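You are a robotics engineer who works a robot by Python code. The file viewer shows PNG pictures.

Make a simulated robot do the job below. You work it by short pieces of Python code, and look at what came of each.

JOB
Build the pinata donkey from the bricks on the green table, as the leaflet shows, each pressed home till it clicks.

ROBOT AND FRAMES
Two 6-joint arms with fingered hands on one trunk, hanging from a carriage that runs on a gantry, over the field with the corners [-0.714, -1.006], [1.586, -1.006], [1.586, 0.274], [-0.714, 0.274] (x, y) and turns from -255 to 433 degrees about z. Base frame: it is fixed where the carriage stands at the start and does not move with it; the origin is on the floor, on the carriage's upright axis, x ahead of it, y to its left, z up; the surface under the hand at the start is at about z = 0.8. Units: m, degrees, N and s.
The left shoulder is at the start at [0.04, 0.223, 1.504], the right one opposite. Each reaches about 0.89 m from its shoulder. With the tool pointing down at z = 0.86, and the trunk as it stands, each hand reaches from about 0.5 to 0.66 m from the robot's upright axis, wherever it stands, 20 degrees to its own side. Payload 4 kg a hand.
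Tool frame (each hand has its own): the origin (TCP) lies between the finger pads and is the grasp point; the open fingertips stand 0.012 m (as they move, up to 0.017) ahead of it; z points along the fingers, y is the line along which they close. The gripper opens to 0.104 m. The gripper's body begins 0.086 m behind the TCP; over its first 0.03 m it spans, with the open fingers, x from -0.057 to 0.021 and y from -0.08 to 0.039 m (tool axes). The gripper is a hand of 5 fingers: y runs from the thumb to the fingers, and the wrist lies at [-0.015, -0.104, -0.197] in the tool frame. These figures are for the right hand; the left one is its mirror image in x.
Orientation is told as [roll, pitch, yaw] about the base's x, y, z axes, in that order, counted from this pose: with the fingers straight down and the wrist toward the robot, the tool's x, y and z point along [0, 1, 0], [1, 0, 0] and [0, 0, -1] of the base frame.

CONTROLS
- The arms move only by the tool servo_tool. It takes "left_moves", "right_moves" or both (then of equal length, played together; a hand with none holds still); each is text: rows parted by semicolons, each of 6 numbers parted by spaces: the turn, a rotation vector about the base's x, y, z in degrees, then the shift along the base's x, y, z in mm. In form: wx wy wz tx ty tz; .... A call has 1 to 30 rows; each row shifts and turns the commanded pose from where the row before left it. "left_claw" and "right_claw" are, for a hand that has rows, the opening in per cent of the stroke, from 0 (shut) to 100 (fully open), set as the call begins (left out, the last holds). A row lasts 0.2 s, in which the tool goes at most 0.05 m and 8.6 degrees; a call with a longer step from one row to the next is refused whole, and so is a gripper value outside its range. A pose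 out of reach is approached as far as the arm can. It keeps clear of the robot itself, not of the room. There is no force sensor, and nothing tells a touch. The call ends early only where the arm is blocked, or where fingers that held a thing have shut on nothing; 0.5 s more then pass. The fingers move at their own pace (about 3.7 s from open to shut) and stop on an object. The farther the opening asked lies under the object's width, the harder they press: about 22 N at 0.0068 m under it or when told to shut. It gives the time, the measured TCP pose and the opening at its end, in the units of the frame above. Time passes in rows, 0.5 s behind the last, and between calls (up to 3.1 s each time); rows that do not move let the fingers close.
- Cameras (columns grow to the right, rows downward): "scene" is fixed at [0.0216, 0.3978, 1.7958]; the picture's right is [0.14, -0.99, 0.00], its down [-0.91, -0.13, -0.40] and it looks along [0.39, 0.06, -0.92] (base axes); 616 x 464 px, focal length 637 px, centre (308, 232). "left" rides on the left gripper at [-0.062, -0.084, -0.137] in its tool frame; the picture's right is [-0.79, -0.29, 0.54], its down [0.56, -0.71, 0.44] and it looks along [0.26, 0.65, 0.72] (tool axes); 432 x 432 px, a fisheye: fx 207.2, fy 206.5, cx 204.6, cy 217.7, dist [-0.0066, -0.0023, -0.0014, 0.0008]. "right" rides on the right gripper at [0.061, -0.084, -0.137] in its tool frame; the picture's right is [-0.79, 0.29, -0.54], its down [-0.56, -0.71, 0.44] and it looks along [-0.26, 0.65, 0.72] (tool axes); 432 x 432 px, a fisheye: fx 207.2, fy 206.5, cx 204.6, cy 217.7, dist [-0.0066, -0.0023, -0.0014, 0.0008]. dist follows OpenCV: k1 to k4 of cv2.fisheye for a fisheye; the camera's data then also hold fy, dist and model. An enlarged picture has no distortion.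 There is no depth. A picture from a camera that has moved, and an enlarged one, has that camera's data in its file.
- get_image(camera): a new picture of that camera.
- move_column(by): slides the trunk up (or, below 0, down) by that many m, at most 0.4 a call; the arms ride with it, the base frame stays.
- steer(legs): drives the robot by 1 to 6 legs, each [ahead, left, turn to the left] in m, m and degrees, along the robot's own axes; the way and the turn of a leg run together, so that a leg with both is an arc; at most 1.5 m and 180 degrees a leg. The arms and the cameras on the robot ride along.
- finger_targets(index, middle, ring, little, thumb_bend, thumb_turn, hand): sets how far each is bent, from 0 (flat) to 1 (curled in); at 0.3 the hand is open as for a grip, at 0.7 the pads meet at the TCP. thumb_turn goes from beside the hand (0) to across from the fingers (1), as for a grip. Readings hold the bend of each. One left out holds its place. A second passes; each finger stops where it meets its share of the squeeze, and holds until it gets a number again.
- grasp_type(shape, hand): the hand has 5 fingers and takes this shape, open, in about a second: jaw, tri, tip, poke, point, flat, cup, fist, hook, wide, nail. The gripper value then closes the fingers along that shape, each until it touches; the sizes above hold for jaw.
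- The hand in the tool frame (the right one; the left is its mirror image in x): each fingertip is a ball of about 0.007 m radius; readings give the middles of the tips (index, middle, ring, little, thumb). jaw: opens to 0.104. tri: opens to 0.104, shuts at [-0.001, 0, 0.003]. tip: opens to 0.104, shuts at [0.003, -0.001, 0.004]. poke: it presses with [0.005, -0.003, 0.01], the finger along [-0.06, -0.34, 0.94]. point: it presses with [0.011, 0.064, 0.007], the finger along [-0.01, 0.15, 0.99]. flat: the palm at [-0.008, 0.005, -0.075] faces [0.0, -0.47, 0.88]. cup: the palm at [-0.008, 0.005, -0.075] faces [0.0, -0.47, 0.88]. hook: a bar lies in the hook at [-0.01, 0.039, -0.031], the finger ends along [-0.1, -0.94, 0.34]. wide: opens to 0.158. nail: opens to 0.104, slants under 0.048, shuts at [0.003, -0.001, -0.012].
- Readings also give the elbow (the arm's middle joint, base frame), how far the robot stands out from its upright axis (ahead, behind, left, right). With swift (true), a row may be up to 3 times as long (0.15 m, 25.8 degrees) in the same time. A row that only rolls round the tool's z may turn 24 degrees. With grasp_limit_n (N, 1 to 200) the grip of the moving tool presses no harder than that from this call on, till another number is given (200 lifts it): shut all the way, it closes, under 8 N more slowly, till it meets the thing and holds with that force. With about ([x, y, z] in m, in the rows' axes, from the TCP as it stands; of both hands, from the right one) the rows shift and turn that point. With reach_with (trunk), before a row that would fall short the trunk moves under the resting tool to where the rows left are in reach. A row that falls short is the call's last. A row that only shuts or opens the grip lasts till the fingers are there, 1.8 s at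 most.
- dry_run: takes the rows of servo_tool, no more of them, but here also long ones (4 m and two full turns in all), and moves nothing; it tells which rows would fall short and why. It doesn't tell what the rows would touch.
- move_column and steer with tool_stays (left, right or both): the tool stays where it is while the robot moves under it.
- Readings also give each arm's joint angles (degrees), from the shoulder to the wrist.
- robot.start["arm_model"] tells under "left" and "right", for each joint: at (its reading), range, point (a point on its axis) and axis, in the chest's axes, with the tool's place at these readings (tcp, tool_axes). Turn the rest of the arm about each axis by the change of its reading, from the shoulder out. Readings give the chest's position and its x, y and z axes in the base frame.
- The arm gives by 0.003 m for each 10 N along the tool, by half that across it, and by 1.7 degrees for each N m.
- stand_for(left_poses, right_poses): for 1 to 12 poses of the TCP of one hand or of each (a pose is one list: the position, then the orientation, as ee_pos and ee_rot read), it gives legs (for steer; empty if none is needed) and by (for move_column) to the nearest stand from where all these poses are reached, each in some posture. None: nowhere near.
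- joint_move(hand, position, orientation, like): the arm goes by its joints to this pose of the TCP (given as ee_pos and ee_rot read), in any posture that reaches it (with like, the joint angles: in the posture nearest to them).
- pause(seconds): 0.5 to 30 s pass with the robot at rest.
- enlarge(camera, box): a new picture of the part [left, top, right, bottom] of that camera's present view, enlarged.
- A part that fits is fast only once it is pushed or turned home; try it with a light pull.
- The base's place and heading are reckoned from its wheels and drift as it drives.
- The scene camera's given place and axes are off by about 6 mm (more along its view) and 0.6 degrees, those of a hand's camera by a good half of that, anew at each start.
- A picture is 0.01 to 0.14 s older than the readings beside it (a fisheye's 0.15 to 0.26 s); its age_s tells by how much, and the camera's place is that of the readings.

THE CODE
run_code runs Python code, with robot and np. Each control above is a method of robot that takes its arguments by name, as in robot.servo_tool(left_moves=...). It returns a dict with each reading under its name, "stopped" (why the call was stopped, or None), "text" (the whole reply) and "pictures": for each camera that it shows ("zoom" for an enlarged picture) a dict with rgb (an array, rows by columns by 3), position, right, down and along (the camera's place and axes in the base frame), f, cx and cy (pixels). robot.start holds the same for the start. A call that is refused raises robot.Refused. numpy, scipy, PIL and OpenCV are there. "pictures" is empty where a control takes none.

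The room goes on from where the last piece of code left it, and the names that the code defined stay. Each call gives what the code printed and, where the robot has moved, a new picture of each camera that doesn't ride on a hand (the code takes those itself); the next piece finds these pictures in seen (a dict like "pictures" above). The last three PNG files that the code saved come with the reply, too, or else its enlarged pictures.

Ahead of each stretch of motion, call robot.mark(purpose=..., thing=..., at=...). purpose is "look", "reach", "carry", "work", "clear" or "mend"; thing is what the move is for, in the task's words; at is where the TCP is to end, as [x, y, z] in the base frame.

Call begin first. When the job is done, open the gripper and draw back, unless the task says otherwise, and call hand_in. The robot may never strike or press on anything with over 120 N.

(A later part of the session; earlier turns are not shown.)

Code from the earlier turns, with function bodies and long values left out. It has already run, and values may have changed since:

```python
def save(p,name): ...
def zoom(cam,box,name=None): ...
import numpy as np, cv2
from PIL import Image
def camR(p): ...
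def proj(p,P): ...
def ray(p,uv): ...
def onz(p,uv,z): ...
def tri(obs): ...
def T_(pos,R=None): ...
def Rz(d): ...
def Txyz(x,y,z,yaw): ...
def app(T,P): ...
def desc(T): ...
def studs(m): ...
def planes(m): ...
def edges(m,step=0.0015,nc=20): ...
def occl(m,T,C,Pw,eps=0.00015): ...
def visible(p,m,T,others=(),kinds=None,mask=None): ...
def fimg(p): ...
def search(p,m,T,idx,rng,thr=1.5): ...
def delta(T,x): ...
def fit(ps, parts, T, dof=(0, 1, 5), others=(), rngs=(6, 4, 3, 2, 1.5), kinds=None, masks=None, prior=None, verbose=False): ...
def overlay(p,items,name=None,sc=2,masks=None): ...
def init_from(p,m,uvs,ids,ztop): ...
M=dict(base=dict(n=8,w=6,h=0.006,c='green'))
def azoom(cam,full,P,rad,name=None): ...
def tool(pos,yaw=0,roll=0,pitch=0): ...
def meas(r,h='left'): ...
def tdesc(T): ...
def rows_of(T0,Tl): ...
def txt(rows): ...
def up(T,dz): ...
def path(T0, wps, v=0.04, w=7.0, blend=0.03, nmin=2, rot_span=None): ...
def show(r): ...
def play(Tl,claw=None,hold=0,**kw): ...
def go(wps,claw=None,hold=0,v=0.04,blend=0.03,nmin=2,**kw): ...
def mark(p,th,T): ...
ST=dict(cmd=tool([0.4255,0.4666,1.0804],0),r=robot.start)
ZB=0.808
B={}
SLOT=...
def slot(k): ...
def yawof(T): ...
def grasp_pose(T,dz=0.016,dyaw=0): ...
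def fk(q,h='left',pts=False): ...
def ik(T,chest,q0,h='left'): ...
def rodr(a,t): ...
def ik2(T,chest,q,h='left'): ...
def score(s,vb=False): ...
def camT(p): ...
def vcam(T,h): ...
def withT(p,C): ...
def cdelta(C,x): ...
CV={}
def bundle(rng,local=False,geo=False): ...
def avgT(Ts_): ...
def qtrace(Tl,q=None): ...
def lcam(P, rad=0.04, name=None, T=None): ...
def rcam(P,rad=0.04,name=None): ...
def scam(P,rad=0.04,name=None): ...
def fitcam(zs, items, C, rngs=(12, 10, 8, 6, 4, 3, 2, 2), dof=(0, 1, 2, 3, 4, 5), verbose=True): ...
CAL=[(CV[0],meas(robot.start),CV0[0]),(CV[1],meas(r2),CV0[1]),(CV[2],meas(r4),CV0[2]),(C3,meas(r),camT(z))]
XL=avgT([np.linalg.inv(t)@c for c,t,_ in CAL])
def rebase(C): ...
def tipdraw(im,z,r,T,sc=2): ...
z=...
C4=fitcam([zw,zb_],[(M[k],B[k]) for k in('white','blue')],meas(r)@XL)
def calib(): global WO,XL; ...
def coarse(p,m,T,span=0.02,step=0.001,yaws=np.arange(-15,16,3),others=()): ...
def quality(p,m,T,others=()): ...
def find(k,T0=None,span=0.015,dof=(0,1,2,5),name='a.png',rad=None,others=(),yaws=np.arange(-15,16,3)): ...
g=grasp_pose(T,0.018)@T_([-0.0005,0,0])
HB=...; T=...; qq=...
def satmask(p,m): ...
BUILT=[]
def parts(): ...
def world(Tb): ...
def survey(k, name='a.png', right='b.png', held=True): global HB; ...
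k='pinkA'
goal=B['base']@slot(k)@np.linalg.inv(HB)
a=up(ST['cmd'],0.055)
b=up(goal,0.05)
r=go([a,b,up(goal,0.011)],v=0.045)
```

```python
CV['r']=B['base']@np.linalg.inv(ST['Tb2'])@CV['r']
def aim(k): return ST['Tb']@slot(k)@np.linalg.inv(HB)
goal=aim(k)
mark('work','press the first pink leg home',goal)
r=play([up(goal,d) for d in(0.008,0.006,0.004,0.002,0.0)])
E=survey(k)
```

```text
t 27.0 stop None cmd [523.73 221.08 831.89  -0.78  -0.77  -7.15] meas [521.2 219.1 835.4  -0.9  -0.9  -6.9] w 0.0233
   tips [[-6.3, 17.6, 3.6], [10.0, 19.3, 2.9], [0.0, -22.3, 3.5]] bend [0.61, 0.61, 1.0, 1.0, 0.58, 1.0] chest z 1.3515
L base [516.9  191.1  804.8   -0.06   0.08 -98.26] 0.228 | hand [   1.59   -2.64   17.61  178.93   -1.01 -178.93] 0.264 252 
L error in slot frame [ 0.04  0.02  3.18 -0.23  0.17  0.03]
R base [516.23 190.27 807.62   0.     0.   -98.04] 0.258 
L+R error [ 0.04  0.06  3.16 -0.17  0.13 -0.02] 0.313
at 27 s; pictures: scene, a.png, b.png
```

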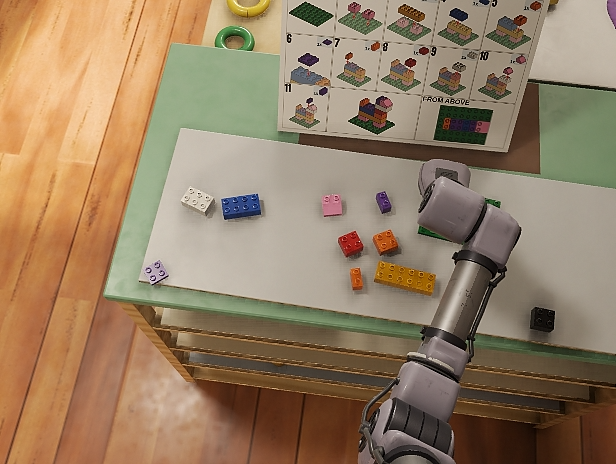

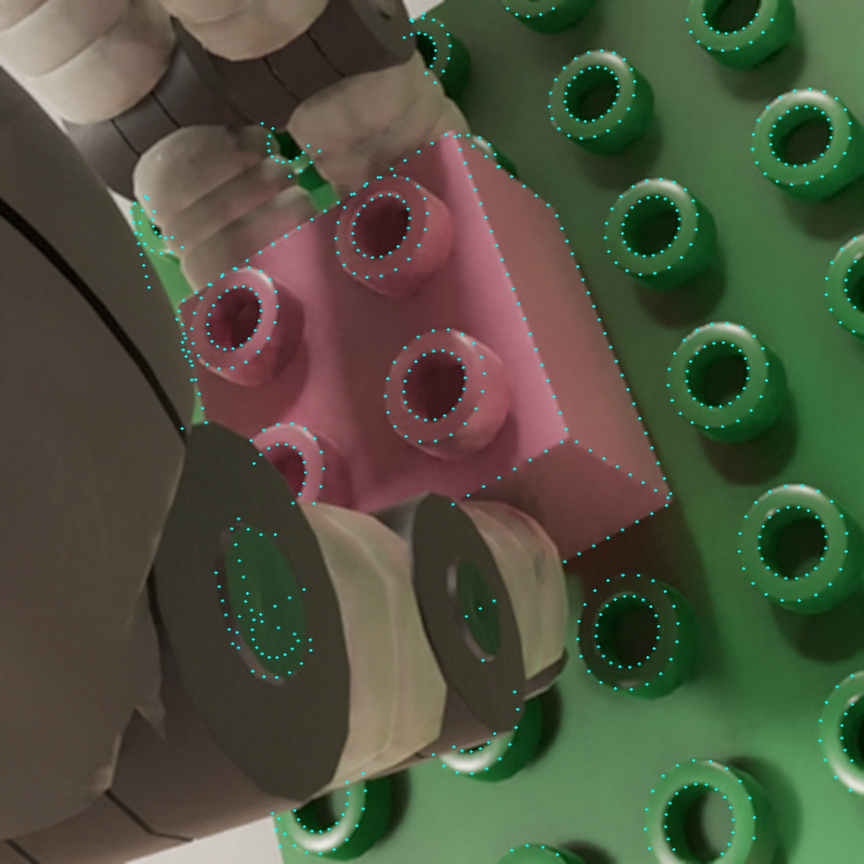

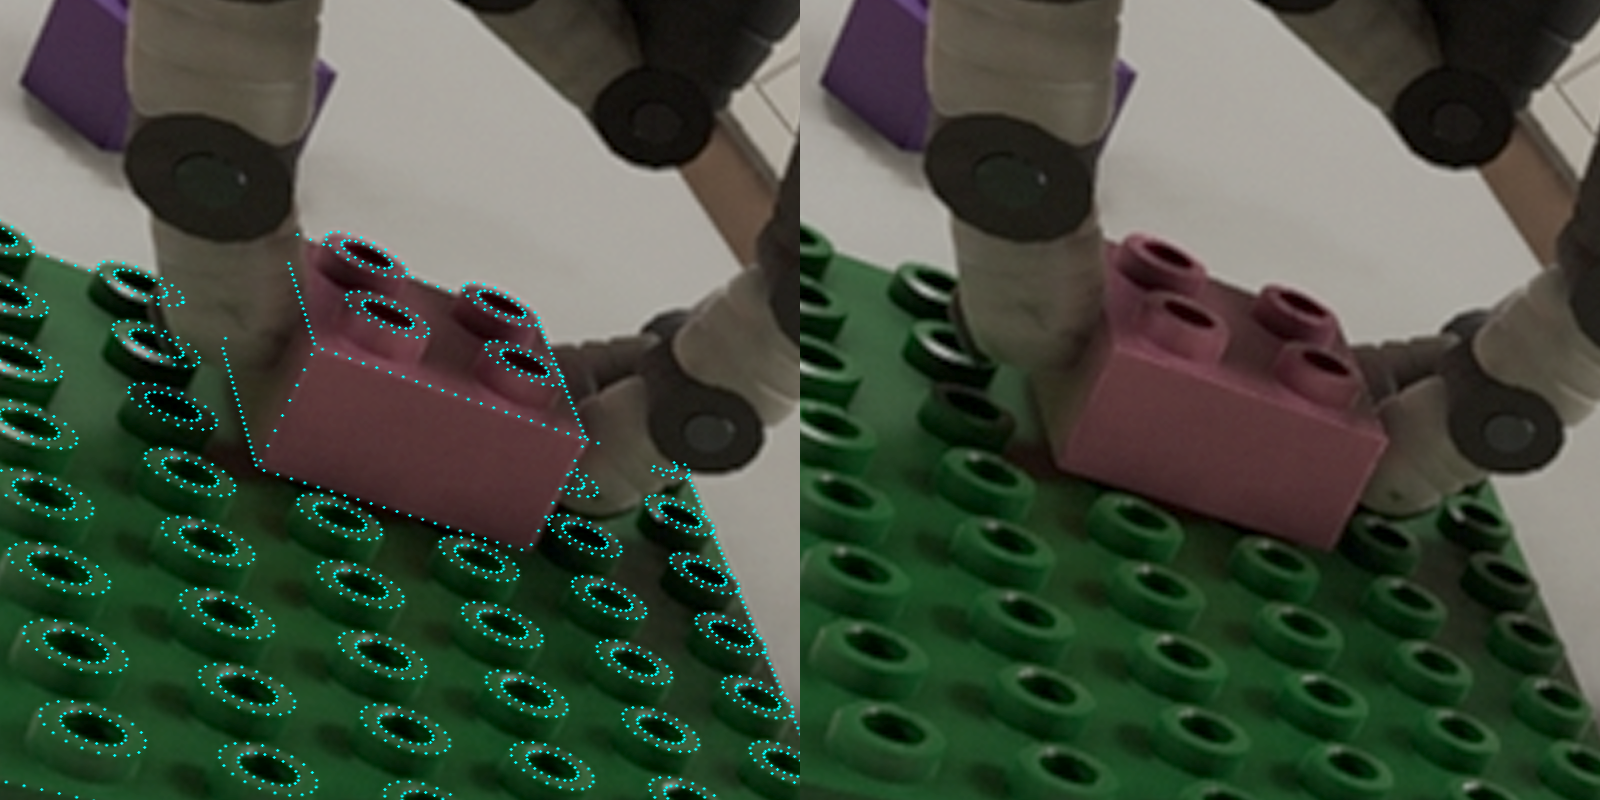

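```python
r=play([up(goal,d) for d in(-0.002,-0.004)])
E=survey(k)
```

```text
t 27.7 stop None cmd [523.73 221.08 827.89  -0.78  -0.77  -7.15] meas [522.6 219.1 831.2  -0.8  -0.9  -6.9] w 0.024
   tips [[-6.3, 17.6, 3.6], [10.4, 18.1, 4.3], [0.7, -23.3, 3.2]] bend [0.62, 0.62, 1.0, 1.0, 0.58, 1.0] chest z 1.3516
L base [516.6  191.42 803.2    0.01  -0.06 -98.21] 0.225 | hand [   1.94   -3.     17.36  179.06   -3.03 -179.13] 0.239 249 
L error in slot frame [-0.01  0.03  1.09 -0.16  2.32  0.22]
R base [516.2  189.67 807.85   0.     0.   -98.05] 0.268 
L+R error [-0.04  0.1   1.01 -0.12  2.31  0.2 ] 0.313
at 28 s; pictures: scene, a.png, b.png
```

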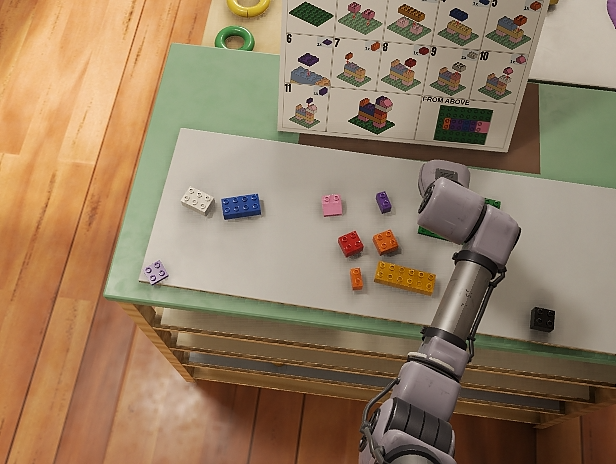

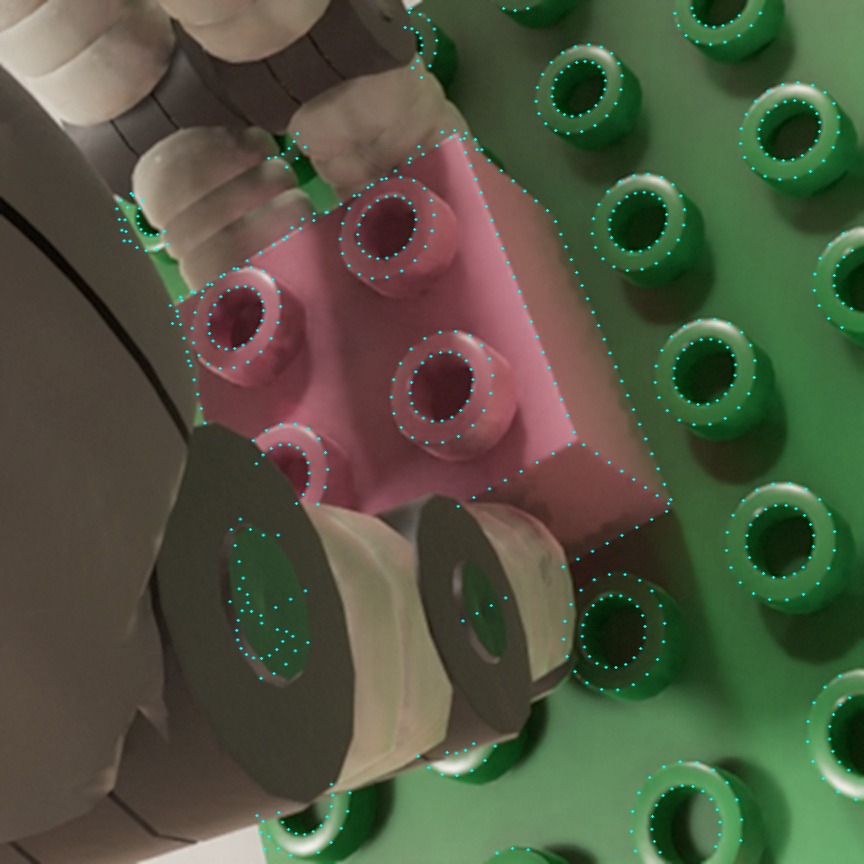

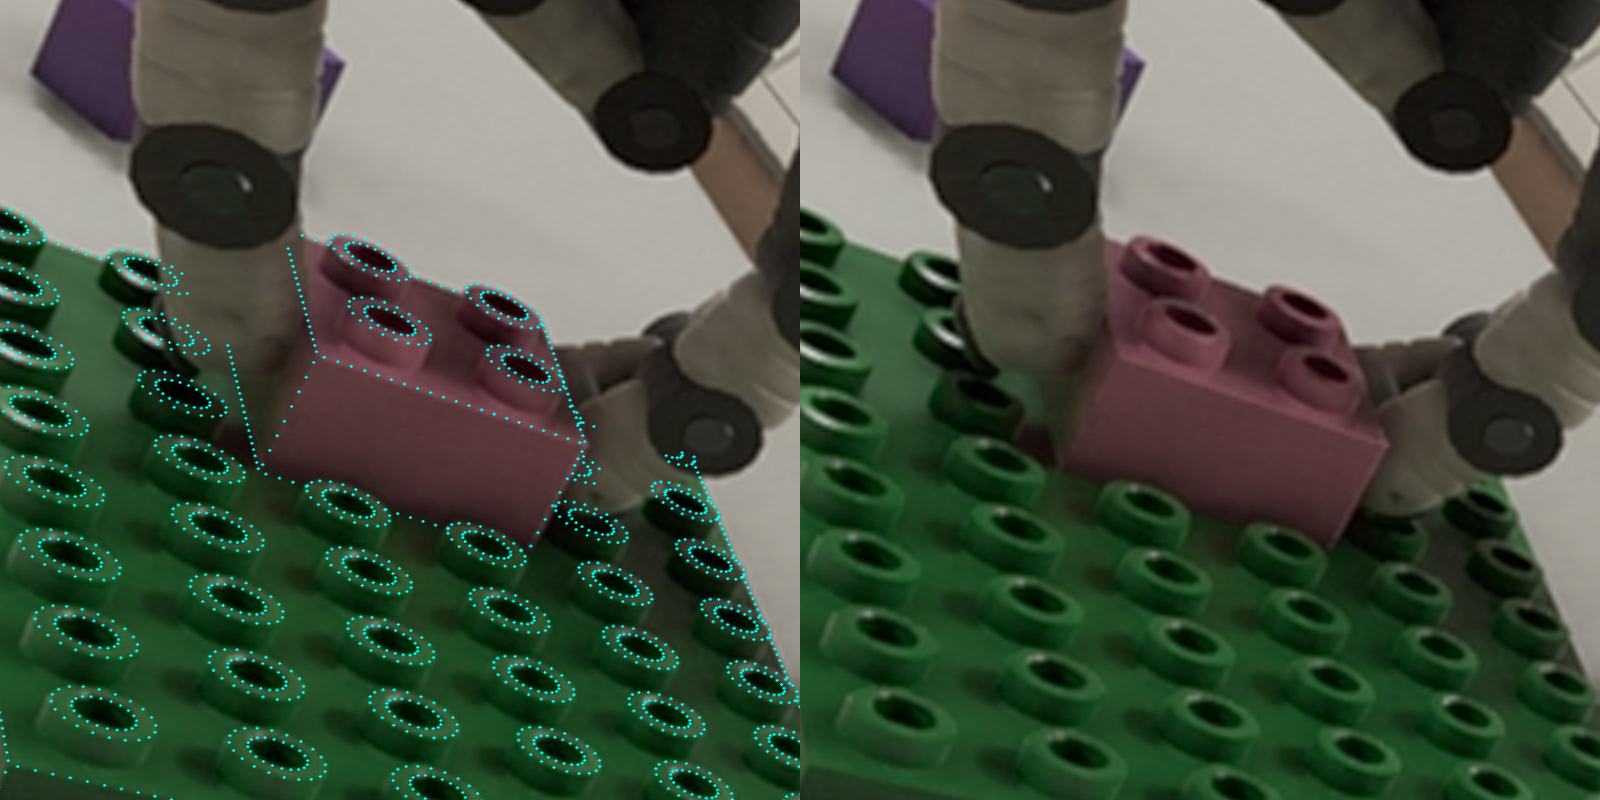

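```python
def side(T,dx=0,dy=0):
    T=T.copy(); T[:3,3]+=B['base'][:3,:3]@[dx,dy,0]; return T
r=play([side(up(goal,-0.0055),-0.0003),side(up(goal,-0.007),-0.0006)])
E=survey(k)
```

```text
t 28.2 stop None cmd [523.82 221.67 824.89  -0.78  -0.77  -7.15] meas [523.  219.2 831.   -0.9  -0.7  -6.9] w 0.0243
   tips [[-6.6, 16.9, 2.9], [10.4, 18.1, 4.3], [0.7, -23.3, 3.2]] bend [0.62, 0.63, 1.0, 1.0, 0.57, 1.0] chest z 1.3516
L base [515.66 189.27 807.49   2.07  -1.32 -98.71] 0.446 | hand [   1.66   -3.5    17.12  179.28   -1.89 -179.14] 0.255 246 
L error in slot frame [-2.58 -0.12 -5.18 -1.99  2.47  0.63]
R base [516.06 189.95 807.64   0.     0.   -98.04] 0.259 
L+R error [-2.57 -0.15 -5.13 -2.02  2.49  0.65] 0.357
at 28 s; pictures: scene, a.png, b.png
```

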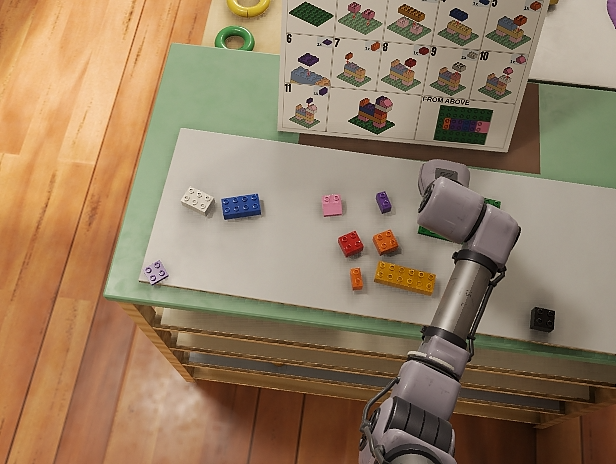

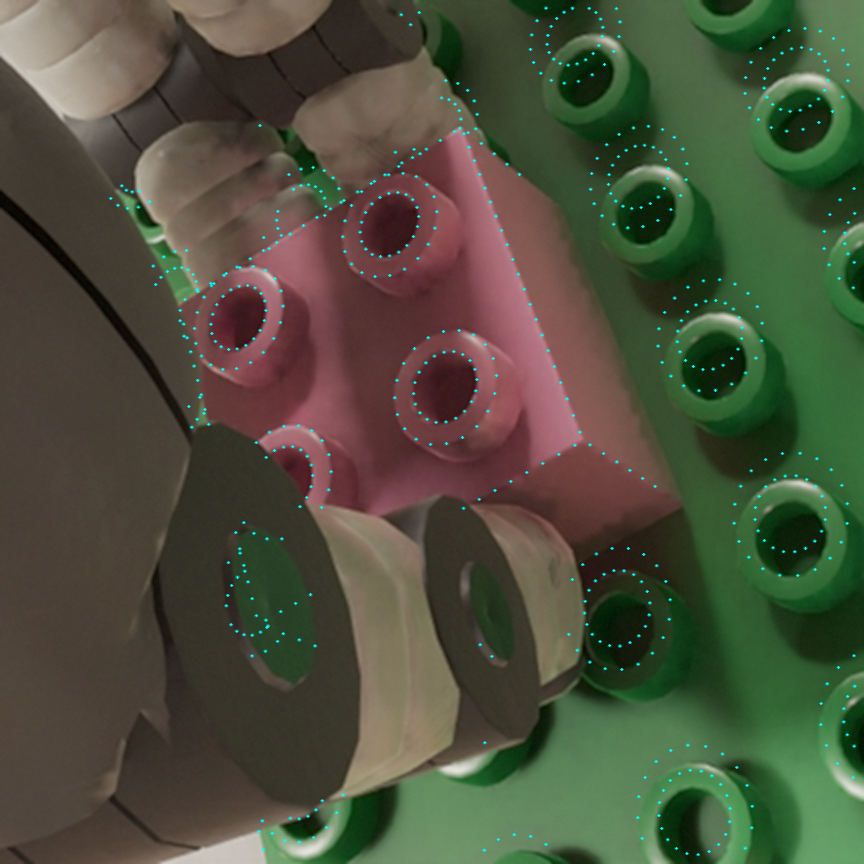

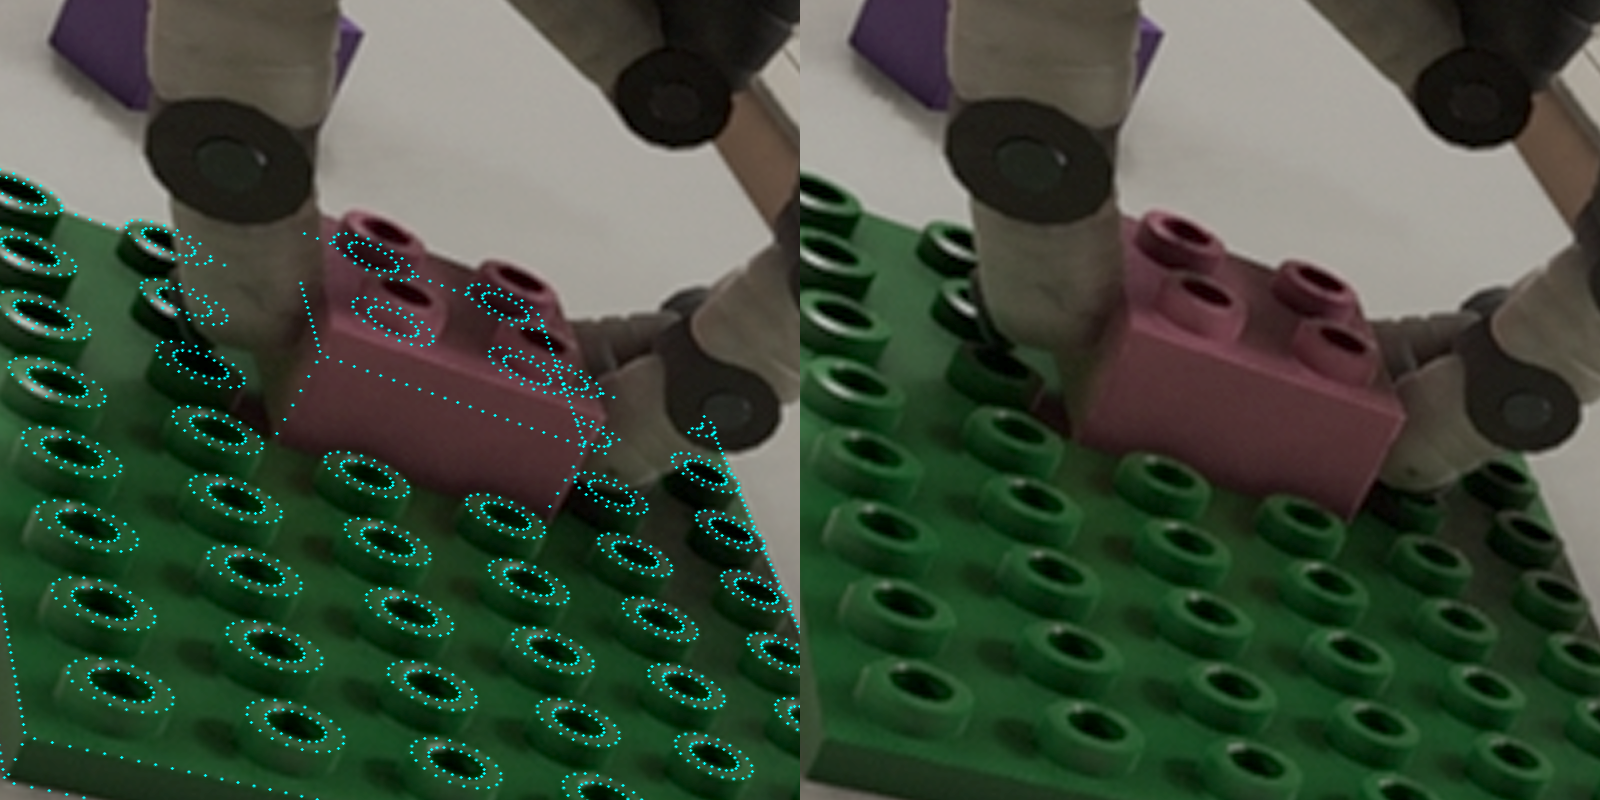

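```python
def survey(k,name='a.png',right='b.png',held=True):
    global HB
    m=M[k]; dz=ST['cmd'][2,3]-(ST['r']['left_ee_pos'][2]+0.0003)
    Th=ST['cmd']@HB if held else up(B['base'],dz)@slot(k)
    z1=lcam(Th[:3,3]+[0,0,0.006],0.030+0.004*m['n'])
    z2=lcam(B['base'][:3,3]+[0,0,0.005+0.007*SLOT[k][1]],0.075)
    cand=[]
    for d in(0,-0.0015,0.0015):
        Tb,i_=fit([z2],parts(),up(B['base'],dz+d),dof=(0,1,2),rngs=(8,6,4,3),others=[(m,Th)],masks=satmask); cand.append((i_['med'],d,Tb))
        if i_['med']<0.36: break
    Tb=min(cand)[2]
    Tb,ib=fit([z1,z2],parts(),Tb,dof=range(6),rngs=(4,3,2,1.5),others=[(m,Th)],masks=satmask)
    if not held: Th=Tb@slot(k)
    oth=world(Tb)[1:]
    Th,_=fit(z1,m,Th,dof=(0,1,2),rngs=(12,8,6,4),masks=satmask,others=oth)
    Th,ih=fit(z1,m,Th,dof=range(6),rngs=(8,6,4,3,2,1.5),masks=satmask,others=oth)
    if held: HB=np.linalg.inv(ST['cmd'])@Th
    E=np.linalg.inv(Tb@slot(k))@Th
    print('L base',desc(Tb),ib['med'],'| hand',desc(HB),ih['med'],ih['n'],'\nL error in slot frame',desc(E))
    overlay(z1,world(Tb)+[(m,Th)],name,masks=satmask)
    ST.update(Tb=Tb,Th=Th,z1=z1,z2=z2,E=E)
    if right:
        Th2=B['base']@slot(k)@E
        z3=rcam((Th2[:3,3]+B['base'][:3,3])/2+[0,0,0.012],0.06)
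        Tb2,ib=fit(z3,parts(),B['base'],dof=(0,1,2,5),rngs=(4,3,2),others=[(m,Th2)],masks=satmask)
        Tb2,ib=fit(z3,parts(),Tb2,dof=range(6),rngs=(3,2,1.5),others=[(m,Th2)],masks=satmask)
        z3=withT(z3,Tb@np.linalg.inv(Tb2)@camT(z3))
        Th3,ih=fit([z1,z3],m,Th,dof=range(6),rngs=(3,2,1.5),masks=satmask,others=oth)
        print('R base',desc(Tb2),ib['med'],'\nL+R error',desc(np.linalg.inv(Tb@slot(k))@Th3),ih['med'])
        c=proj(z3,Th[:3,3]+[0,0,0.008])[0].astype(int).clip(100,332)
        a=overlay(z3,world(Tb)+[(m,Th)],sc=4,masks=satmask)[4*c[1]-400:4*c[1]+400,4*c[0]-400:4*c[0]+400]
        b=overlay(z3,[],sc=4)[4*c[1]-400:4*c[1]+400,4*c[0]-400:4*c[0]+400]
        Image.fromarray(np.hstack([a,b])).save(right); ST.update(z3=z3,Tb2=Tb2,Th3=Th3)
    return E
E=survey(k)
```

```text
L base [516.16 191.88 801.08  -0.     0.02 -98.23] 0.213 | hand [   1.7    -3.44   17.19  179.29   -1.87 -179.12] 0.279 247 
L error in slot frame [0.01 0.08 0.33 0.08 1.08 0.21]
R base [515.93 189.43 807.83  -0.03  -0.07 -98.08] 0.257 
L+R error [0.03 0.07 0.37 0.09 1.08 0.21] 0.312
at 28 s; pictures: a.png, b.png
```

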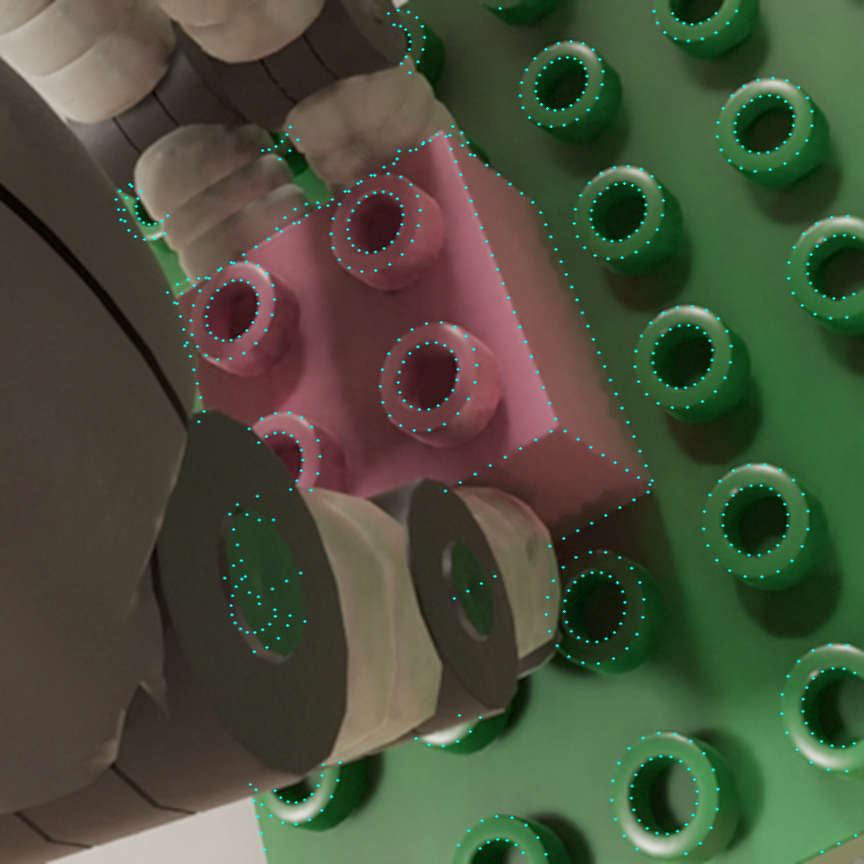

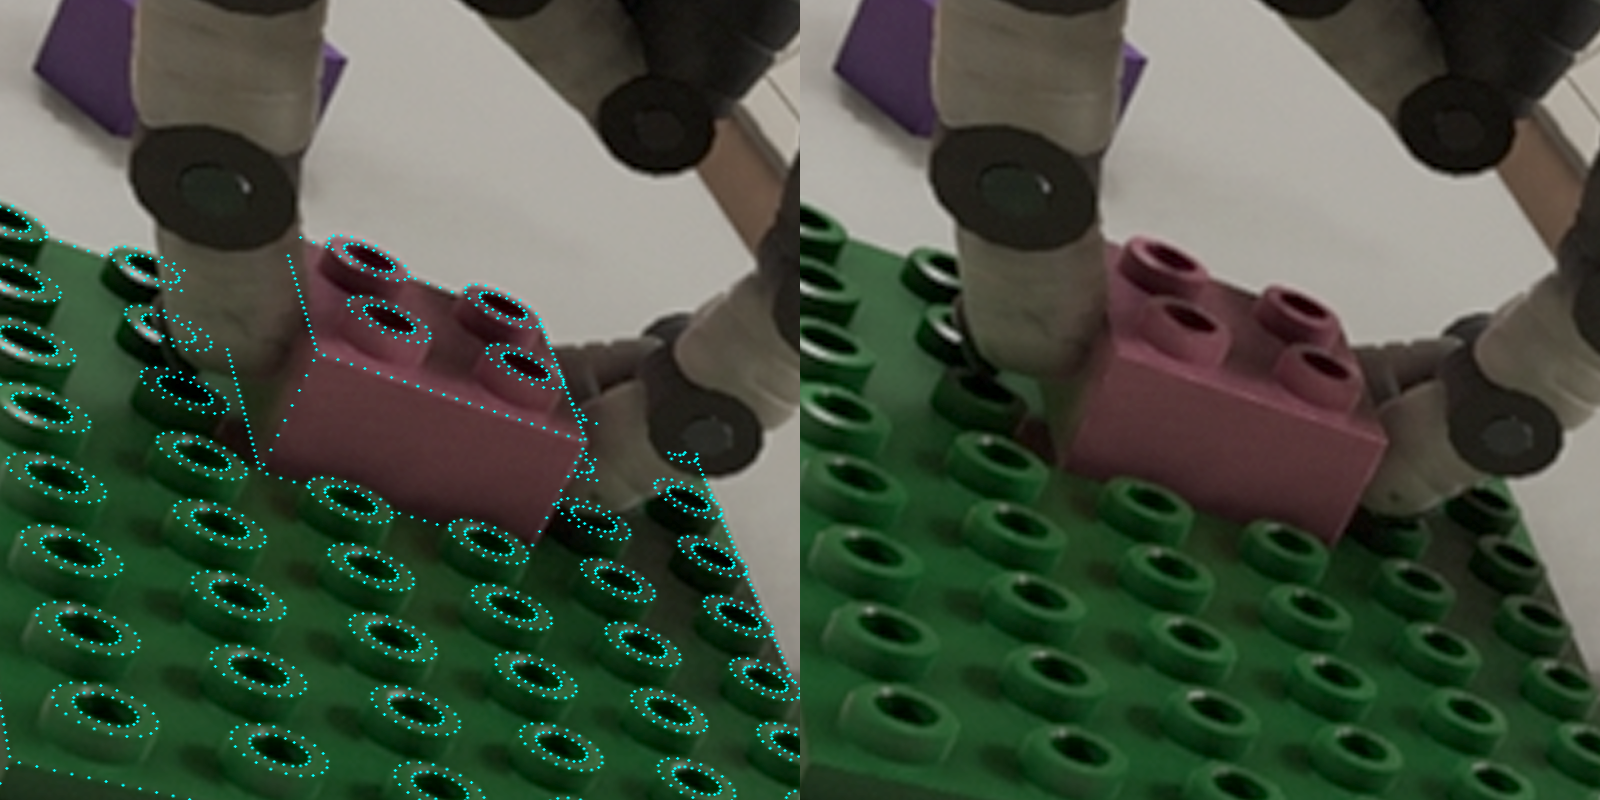

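```python
r=play([side(up(goal,-0.0083),-0.0011),side(up(goal,-0.0095),-0.0015)])
E=survey(k)
```

```text
t 28.8 stop None cmd [523.95 222.56 822.39  -0.78  -0.77  -7.15] meas [522.7 218.5 831.1  -1.   -0.7  -6.9] w 0.0244
   tips [[-6.6, 16.9, 2.9], [10.4, 18.1, 4.3], [0.7, -23.3, 3.2]] bend [0.62, 0.63, 1.0, 1.0, 0.57, 1.0] chest z 1.3515
L base [515.9  192.78 798.72   0.04   0.07 -98.23] 0.222 | hand [   1.63   -3.86   16.97  179.35   -1.74 -179.14] 0.237 247 
L error in slot frame [0.03 0.04 0.38 0.09 0.9  0.23]
R base [515.67 189.24 807.76  -0.04  -0.07 -98.07] 0.258 
L+R error [-0.01  0.13  0.25  0.12  0.87  0.21] 0.303
at 29 s; pictures: scene, a.png, b.png
```

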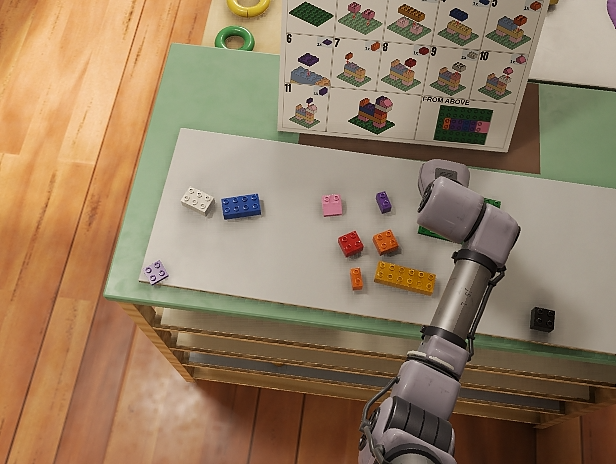

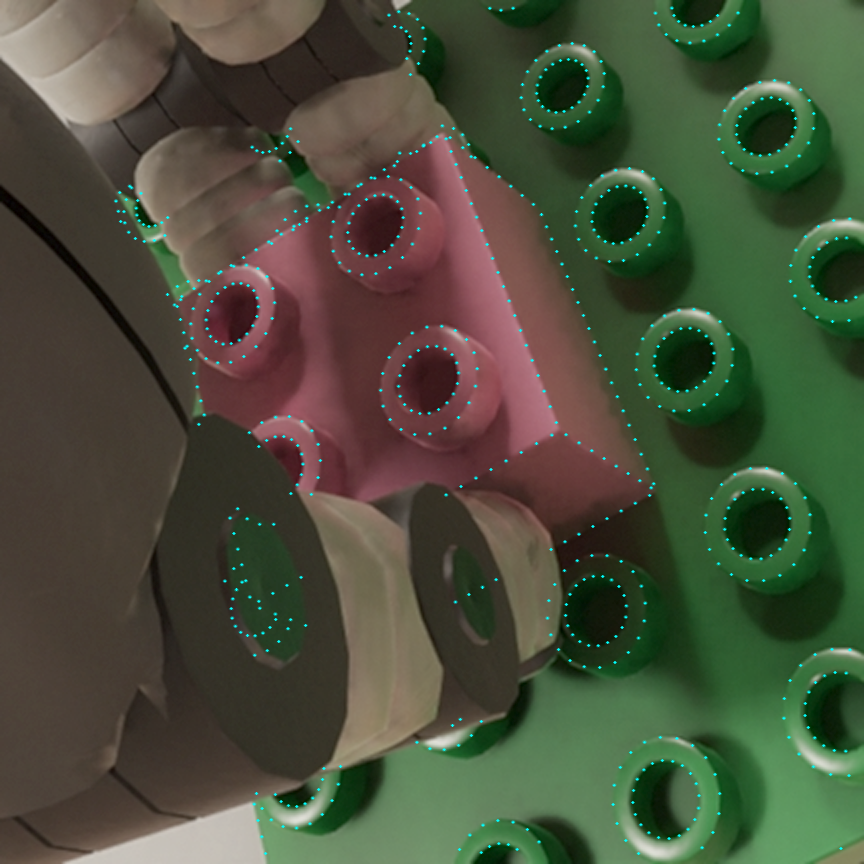

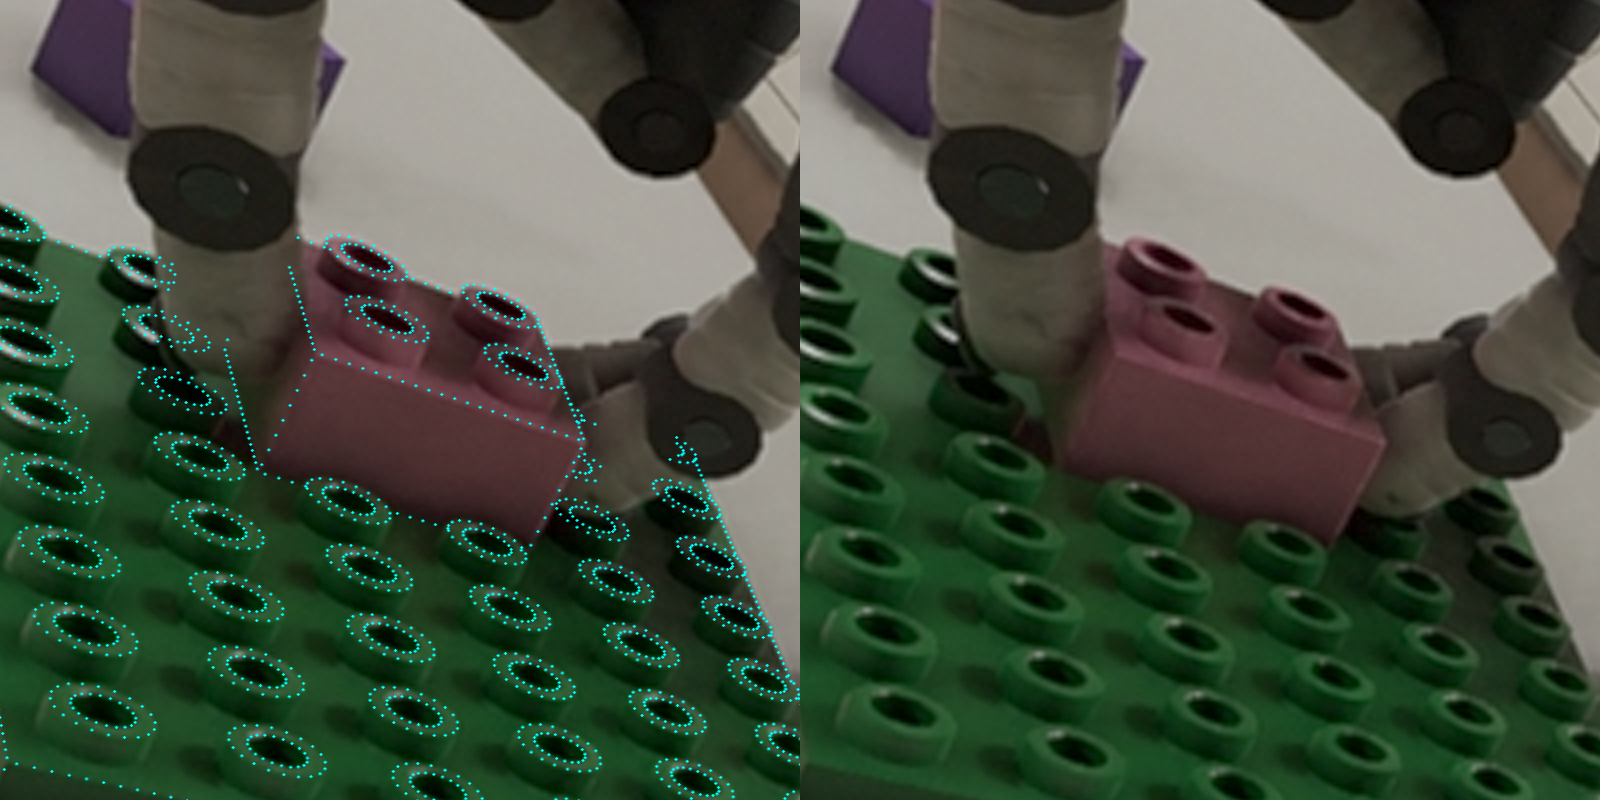

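```python
mark('work','light pull on the first pink leg',up(goal,0.0015))
r=play([side(up(goal,-0.004),-0.0005),up(goal,0),up(goal,0.0015)])
E=survey(k)
```

```text
t 29.7 stop None cmd [523.73 221.08 833.39  -0.78  -0.77  -7.15] meas [521.2 218.2 833.4  -0.9  -0.6  -6.8] w 0.0237
   tips [[-6.8, 18.0, 4.3], [10.4, 18.1, 4.3], [0.9, -23.2, 3.7]] bend [0.62, 0.62, 1.0, 1.0, 0.57, 1.0] chest z 1.3512
L base [516.24 191.38 809.12   0.13   0.11 -98.4 ] 0.239 | hand [   1.8    -3.28   17.7   179.33   -1.55 -179.03] 0.255 249 
L error in slot frame [ 0.02  0.01  0.24 -0.02  0.67  0.29]
R base [515.74 189.79 807.79  -0.03  -0.05 -98.15] 0.25 
L+R error [0.02 0.05 0.22 0.03 0.67 0.28] 0.305
at 30 s; pictures: scene, a.png, b.png
```

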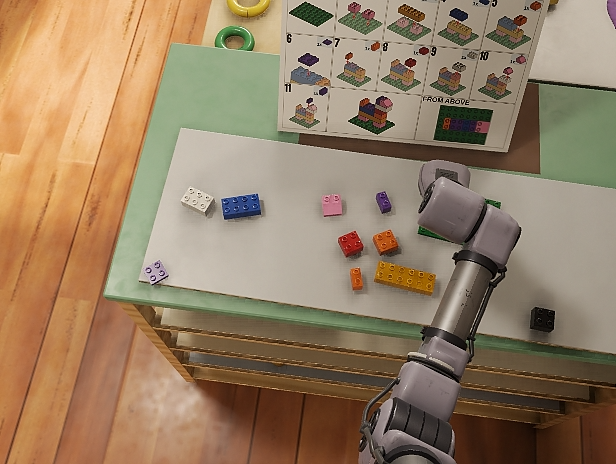

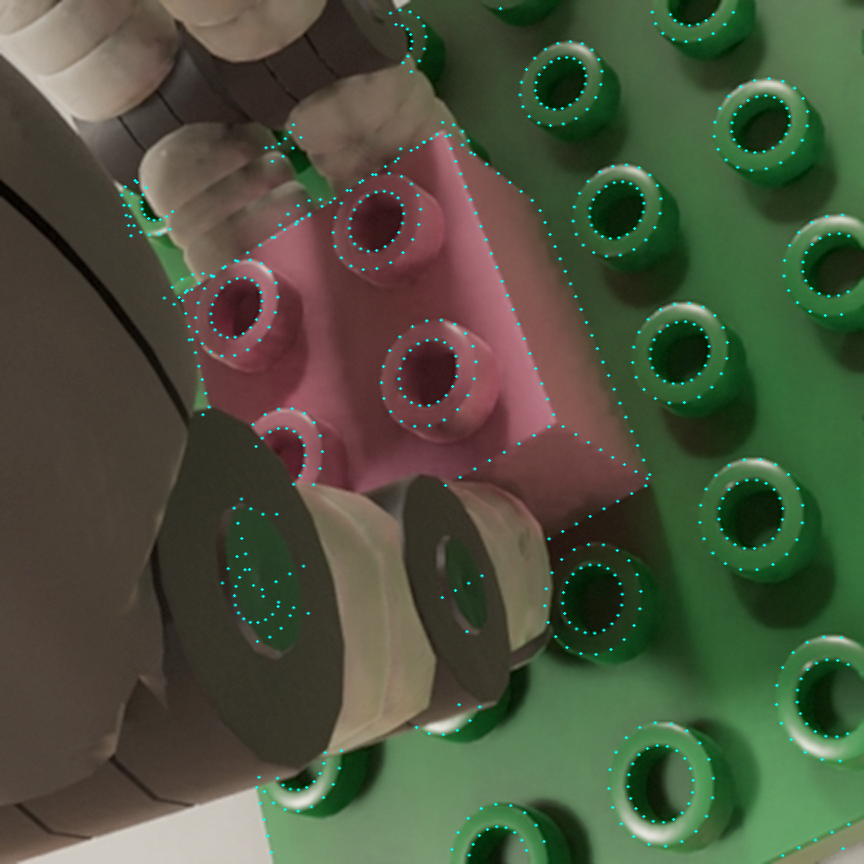

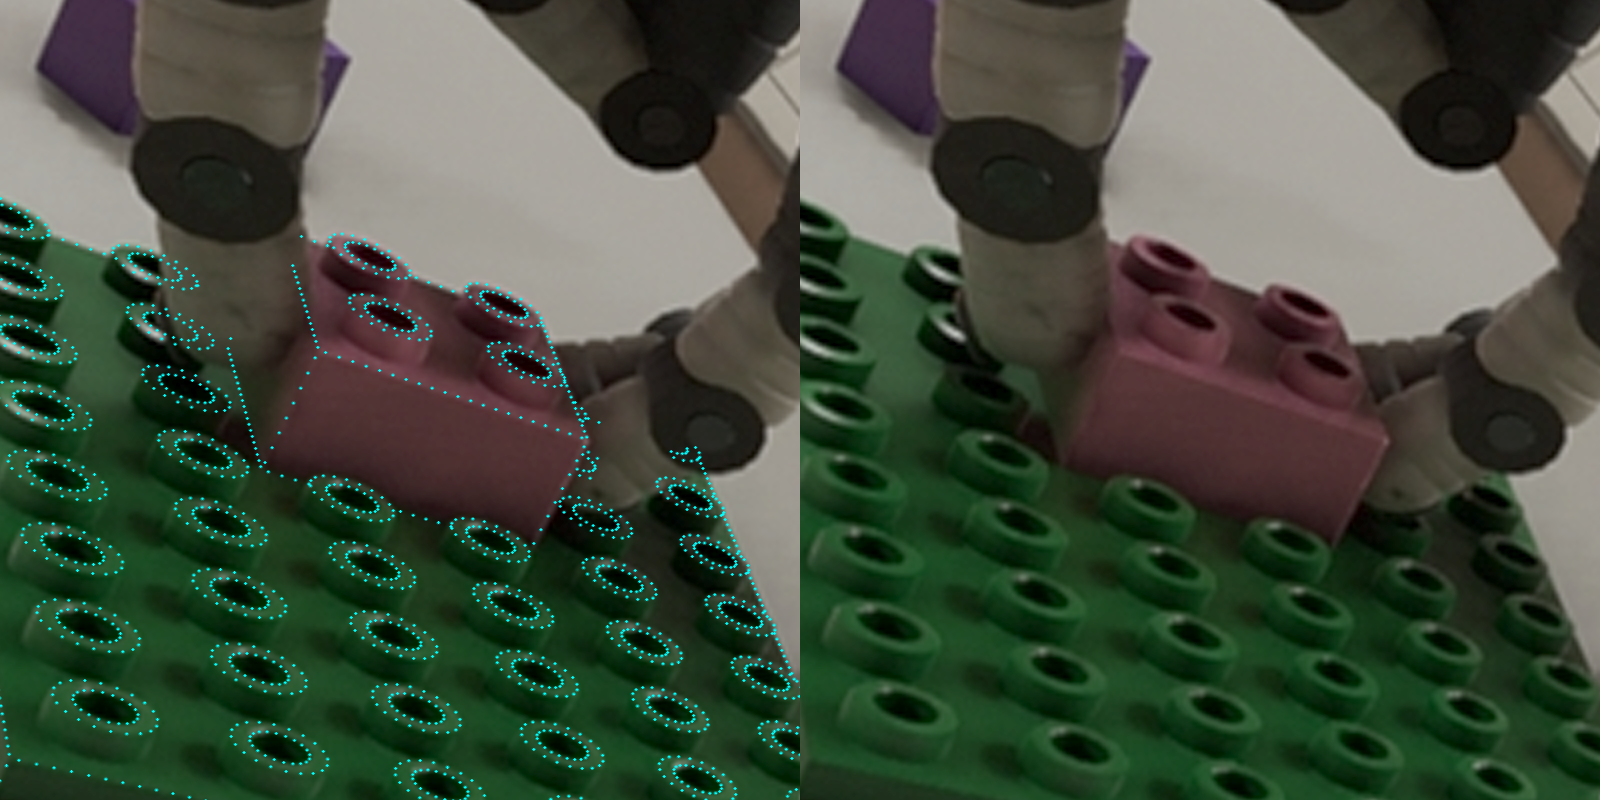

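```python
mark('clear','first pink leg',up(goal,0.03))
r=play([],claw=44,hold=1)
E=survey(k,held=False)
```

```text
t 31.2 stop None cmd [523.73 221.08 833.39  -0.78  -0.77  -7.15] meas [521.5 218.2 833.7  -0.9  -0.7  -6.9] w 0.0461
   tips [[-8.2, 29.2, 4.3], [9.7, 30.0, 3.9], [-0.1, -31.7, 3.7]] bend [0.52, 0.53, 0.95, 0.97, 0.51, 1.0] chest z 1.3514
L base [515.82 191.34 808.21   0.05   0.05 -98.7 ] 0.227 | hand [   1.8    -3.28   17.7   179.33   -1.55 -179.03] 0.239 265 
L error in slot frame [ 0.14 -0.11  0.62  0.23  0.79  0.17]
R base [520.55 198.51 802.52  -0.03   0.87 -98.04] 0.416 
L+R error [ 0.2  -0.24  0.78  0.16  0.8   0.21] 0.345
at 31 s; pictures: scene, a.png, b.png
```

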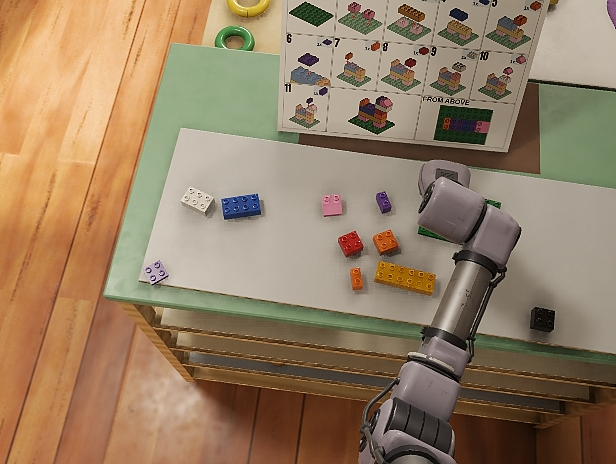

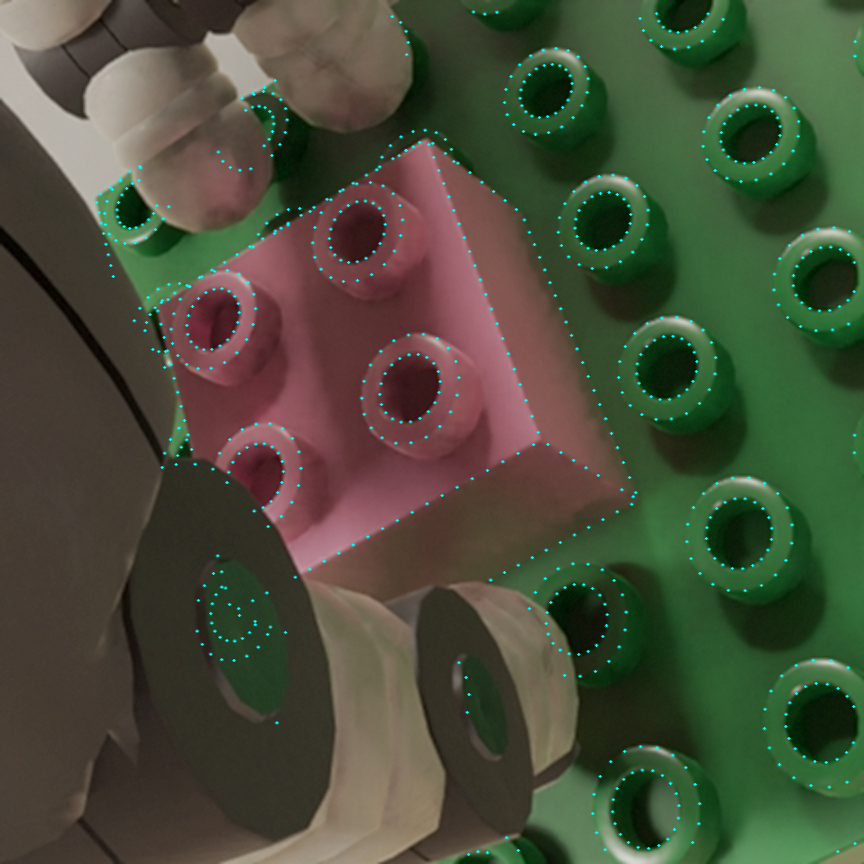

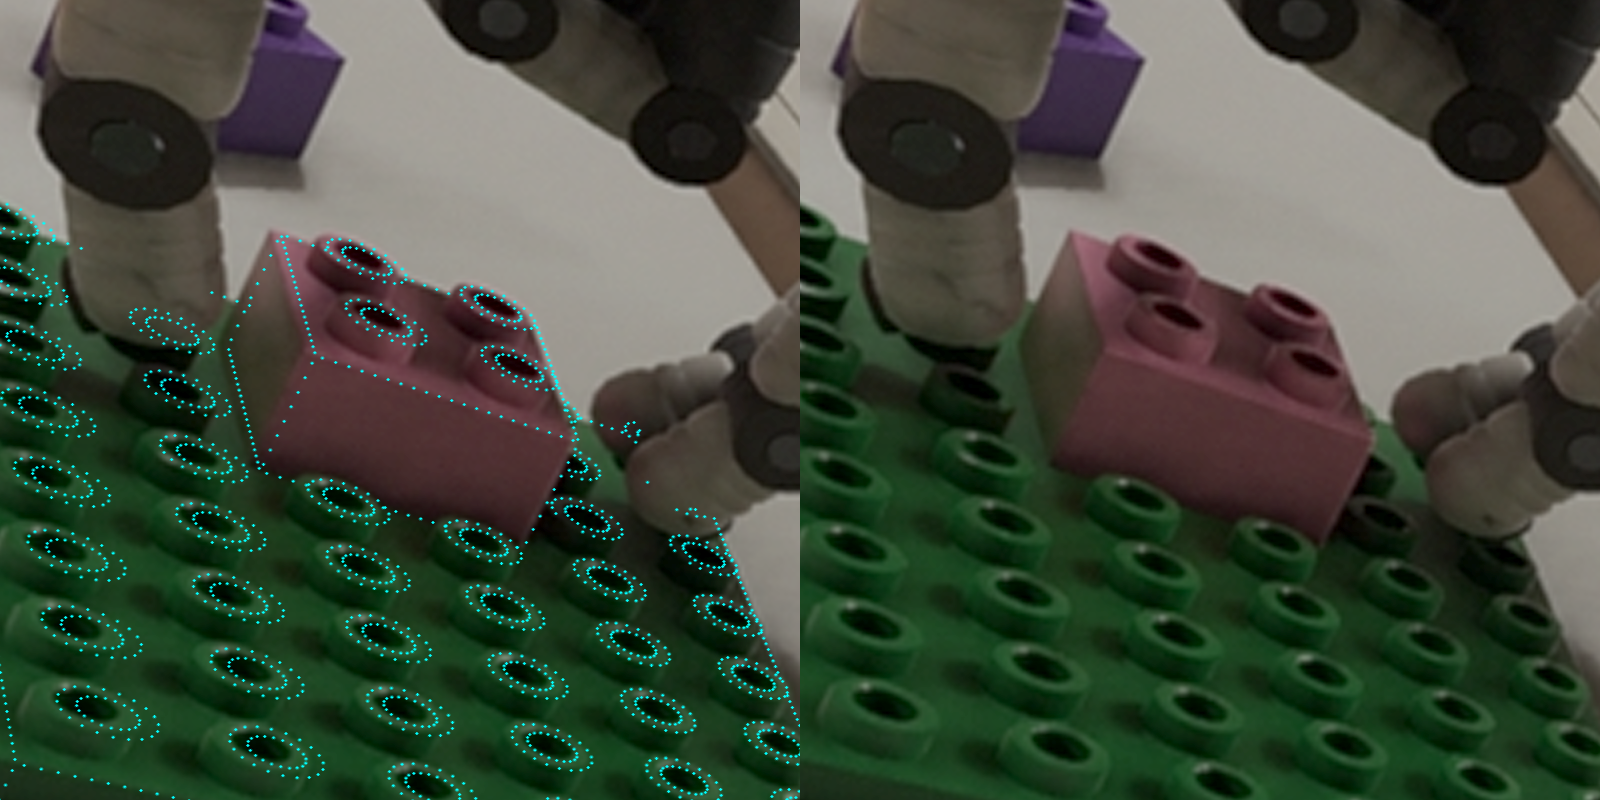

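```python
zs=withT(zoom('scene',[408,178,511,255]),CV['s'])
overlay(zs,[(M['base'],B['base'])],'a.png',masks=satmask)
z3=rcam([0.518,0.21,0.825],0.07)
T,_=fit(z3,M['ear'],B['ear'],dof=(0,2),verbose=True);T,_=fit(z3,M['slope'],B['slope'],dof=(0,2),verbose=True);print(desc(B['ear']),desc(B['slope']))
oth=[(M[k],B['base']@slot(k))]
T,sc=coarse(z3,M['base'],B['base'],span=0.004,step=0.0005,yaws=(-1,-0.5,0,0.5),others=oth)
T,_=fit(z3,M['base'],T,dof=(0,1,5),rngs=(3,2,1.5),others=oth,masks=satmask,verbose=True)
T,_=fit(z3,M['base'],T,dof=range(6),rngs=(2,1.5),others=oth,masks=satmask,verbose=True)
z3b=withT(z3,ST['Tb']@np.linalg.inv(T)@camT(z3))
Th3,ih=fit([ST['z1'],z3b],M[k],ST['Th'],dof=range(6),rngs=(3,2,1.5),masks=satmask,kinds=(0,1,3,4)); print(desc(np.linalg.inv(ST['Tb']@slot(k))@Th3),ih['med'])
overlay(z3,[(M['base'],T),(M[k],T@slot(k)),(M['ear'],B['ear']),(M['slope'],B['slope'])],'b.png',sc=3,masks=satmask);
```

```text
[524.27 322.45 807.51   0.     0.   -64.56] 153 0.32 [0.071 0.076]
[ 506.96  409.98  807.44    0.      0.   -166.47] 230 0.211 [0.029 0.024]
[524.32 322.45 808.     0.     0.   -64.56] [ 506.86  409.98  808.      0.      0.   -166.47]
[514.79 189.52 808.     0.     0.   -98.47] 1871 0.271 [0.013 0.02  0.018]
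[515.05 190.07 807.62  -0.01  -0.04 -98.48] 1883 0.257 [0.052 0.11  0.062 0.022 0.023 0.019]
[0.04 0.18 0.2  0.33 0.58 0.1 ] 0.342
at 31 s; pictures: a.png, b.png
```

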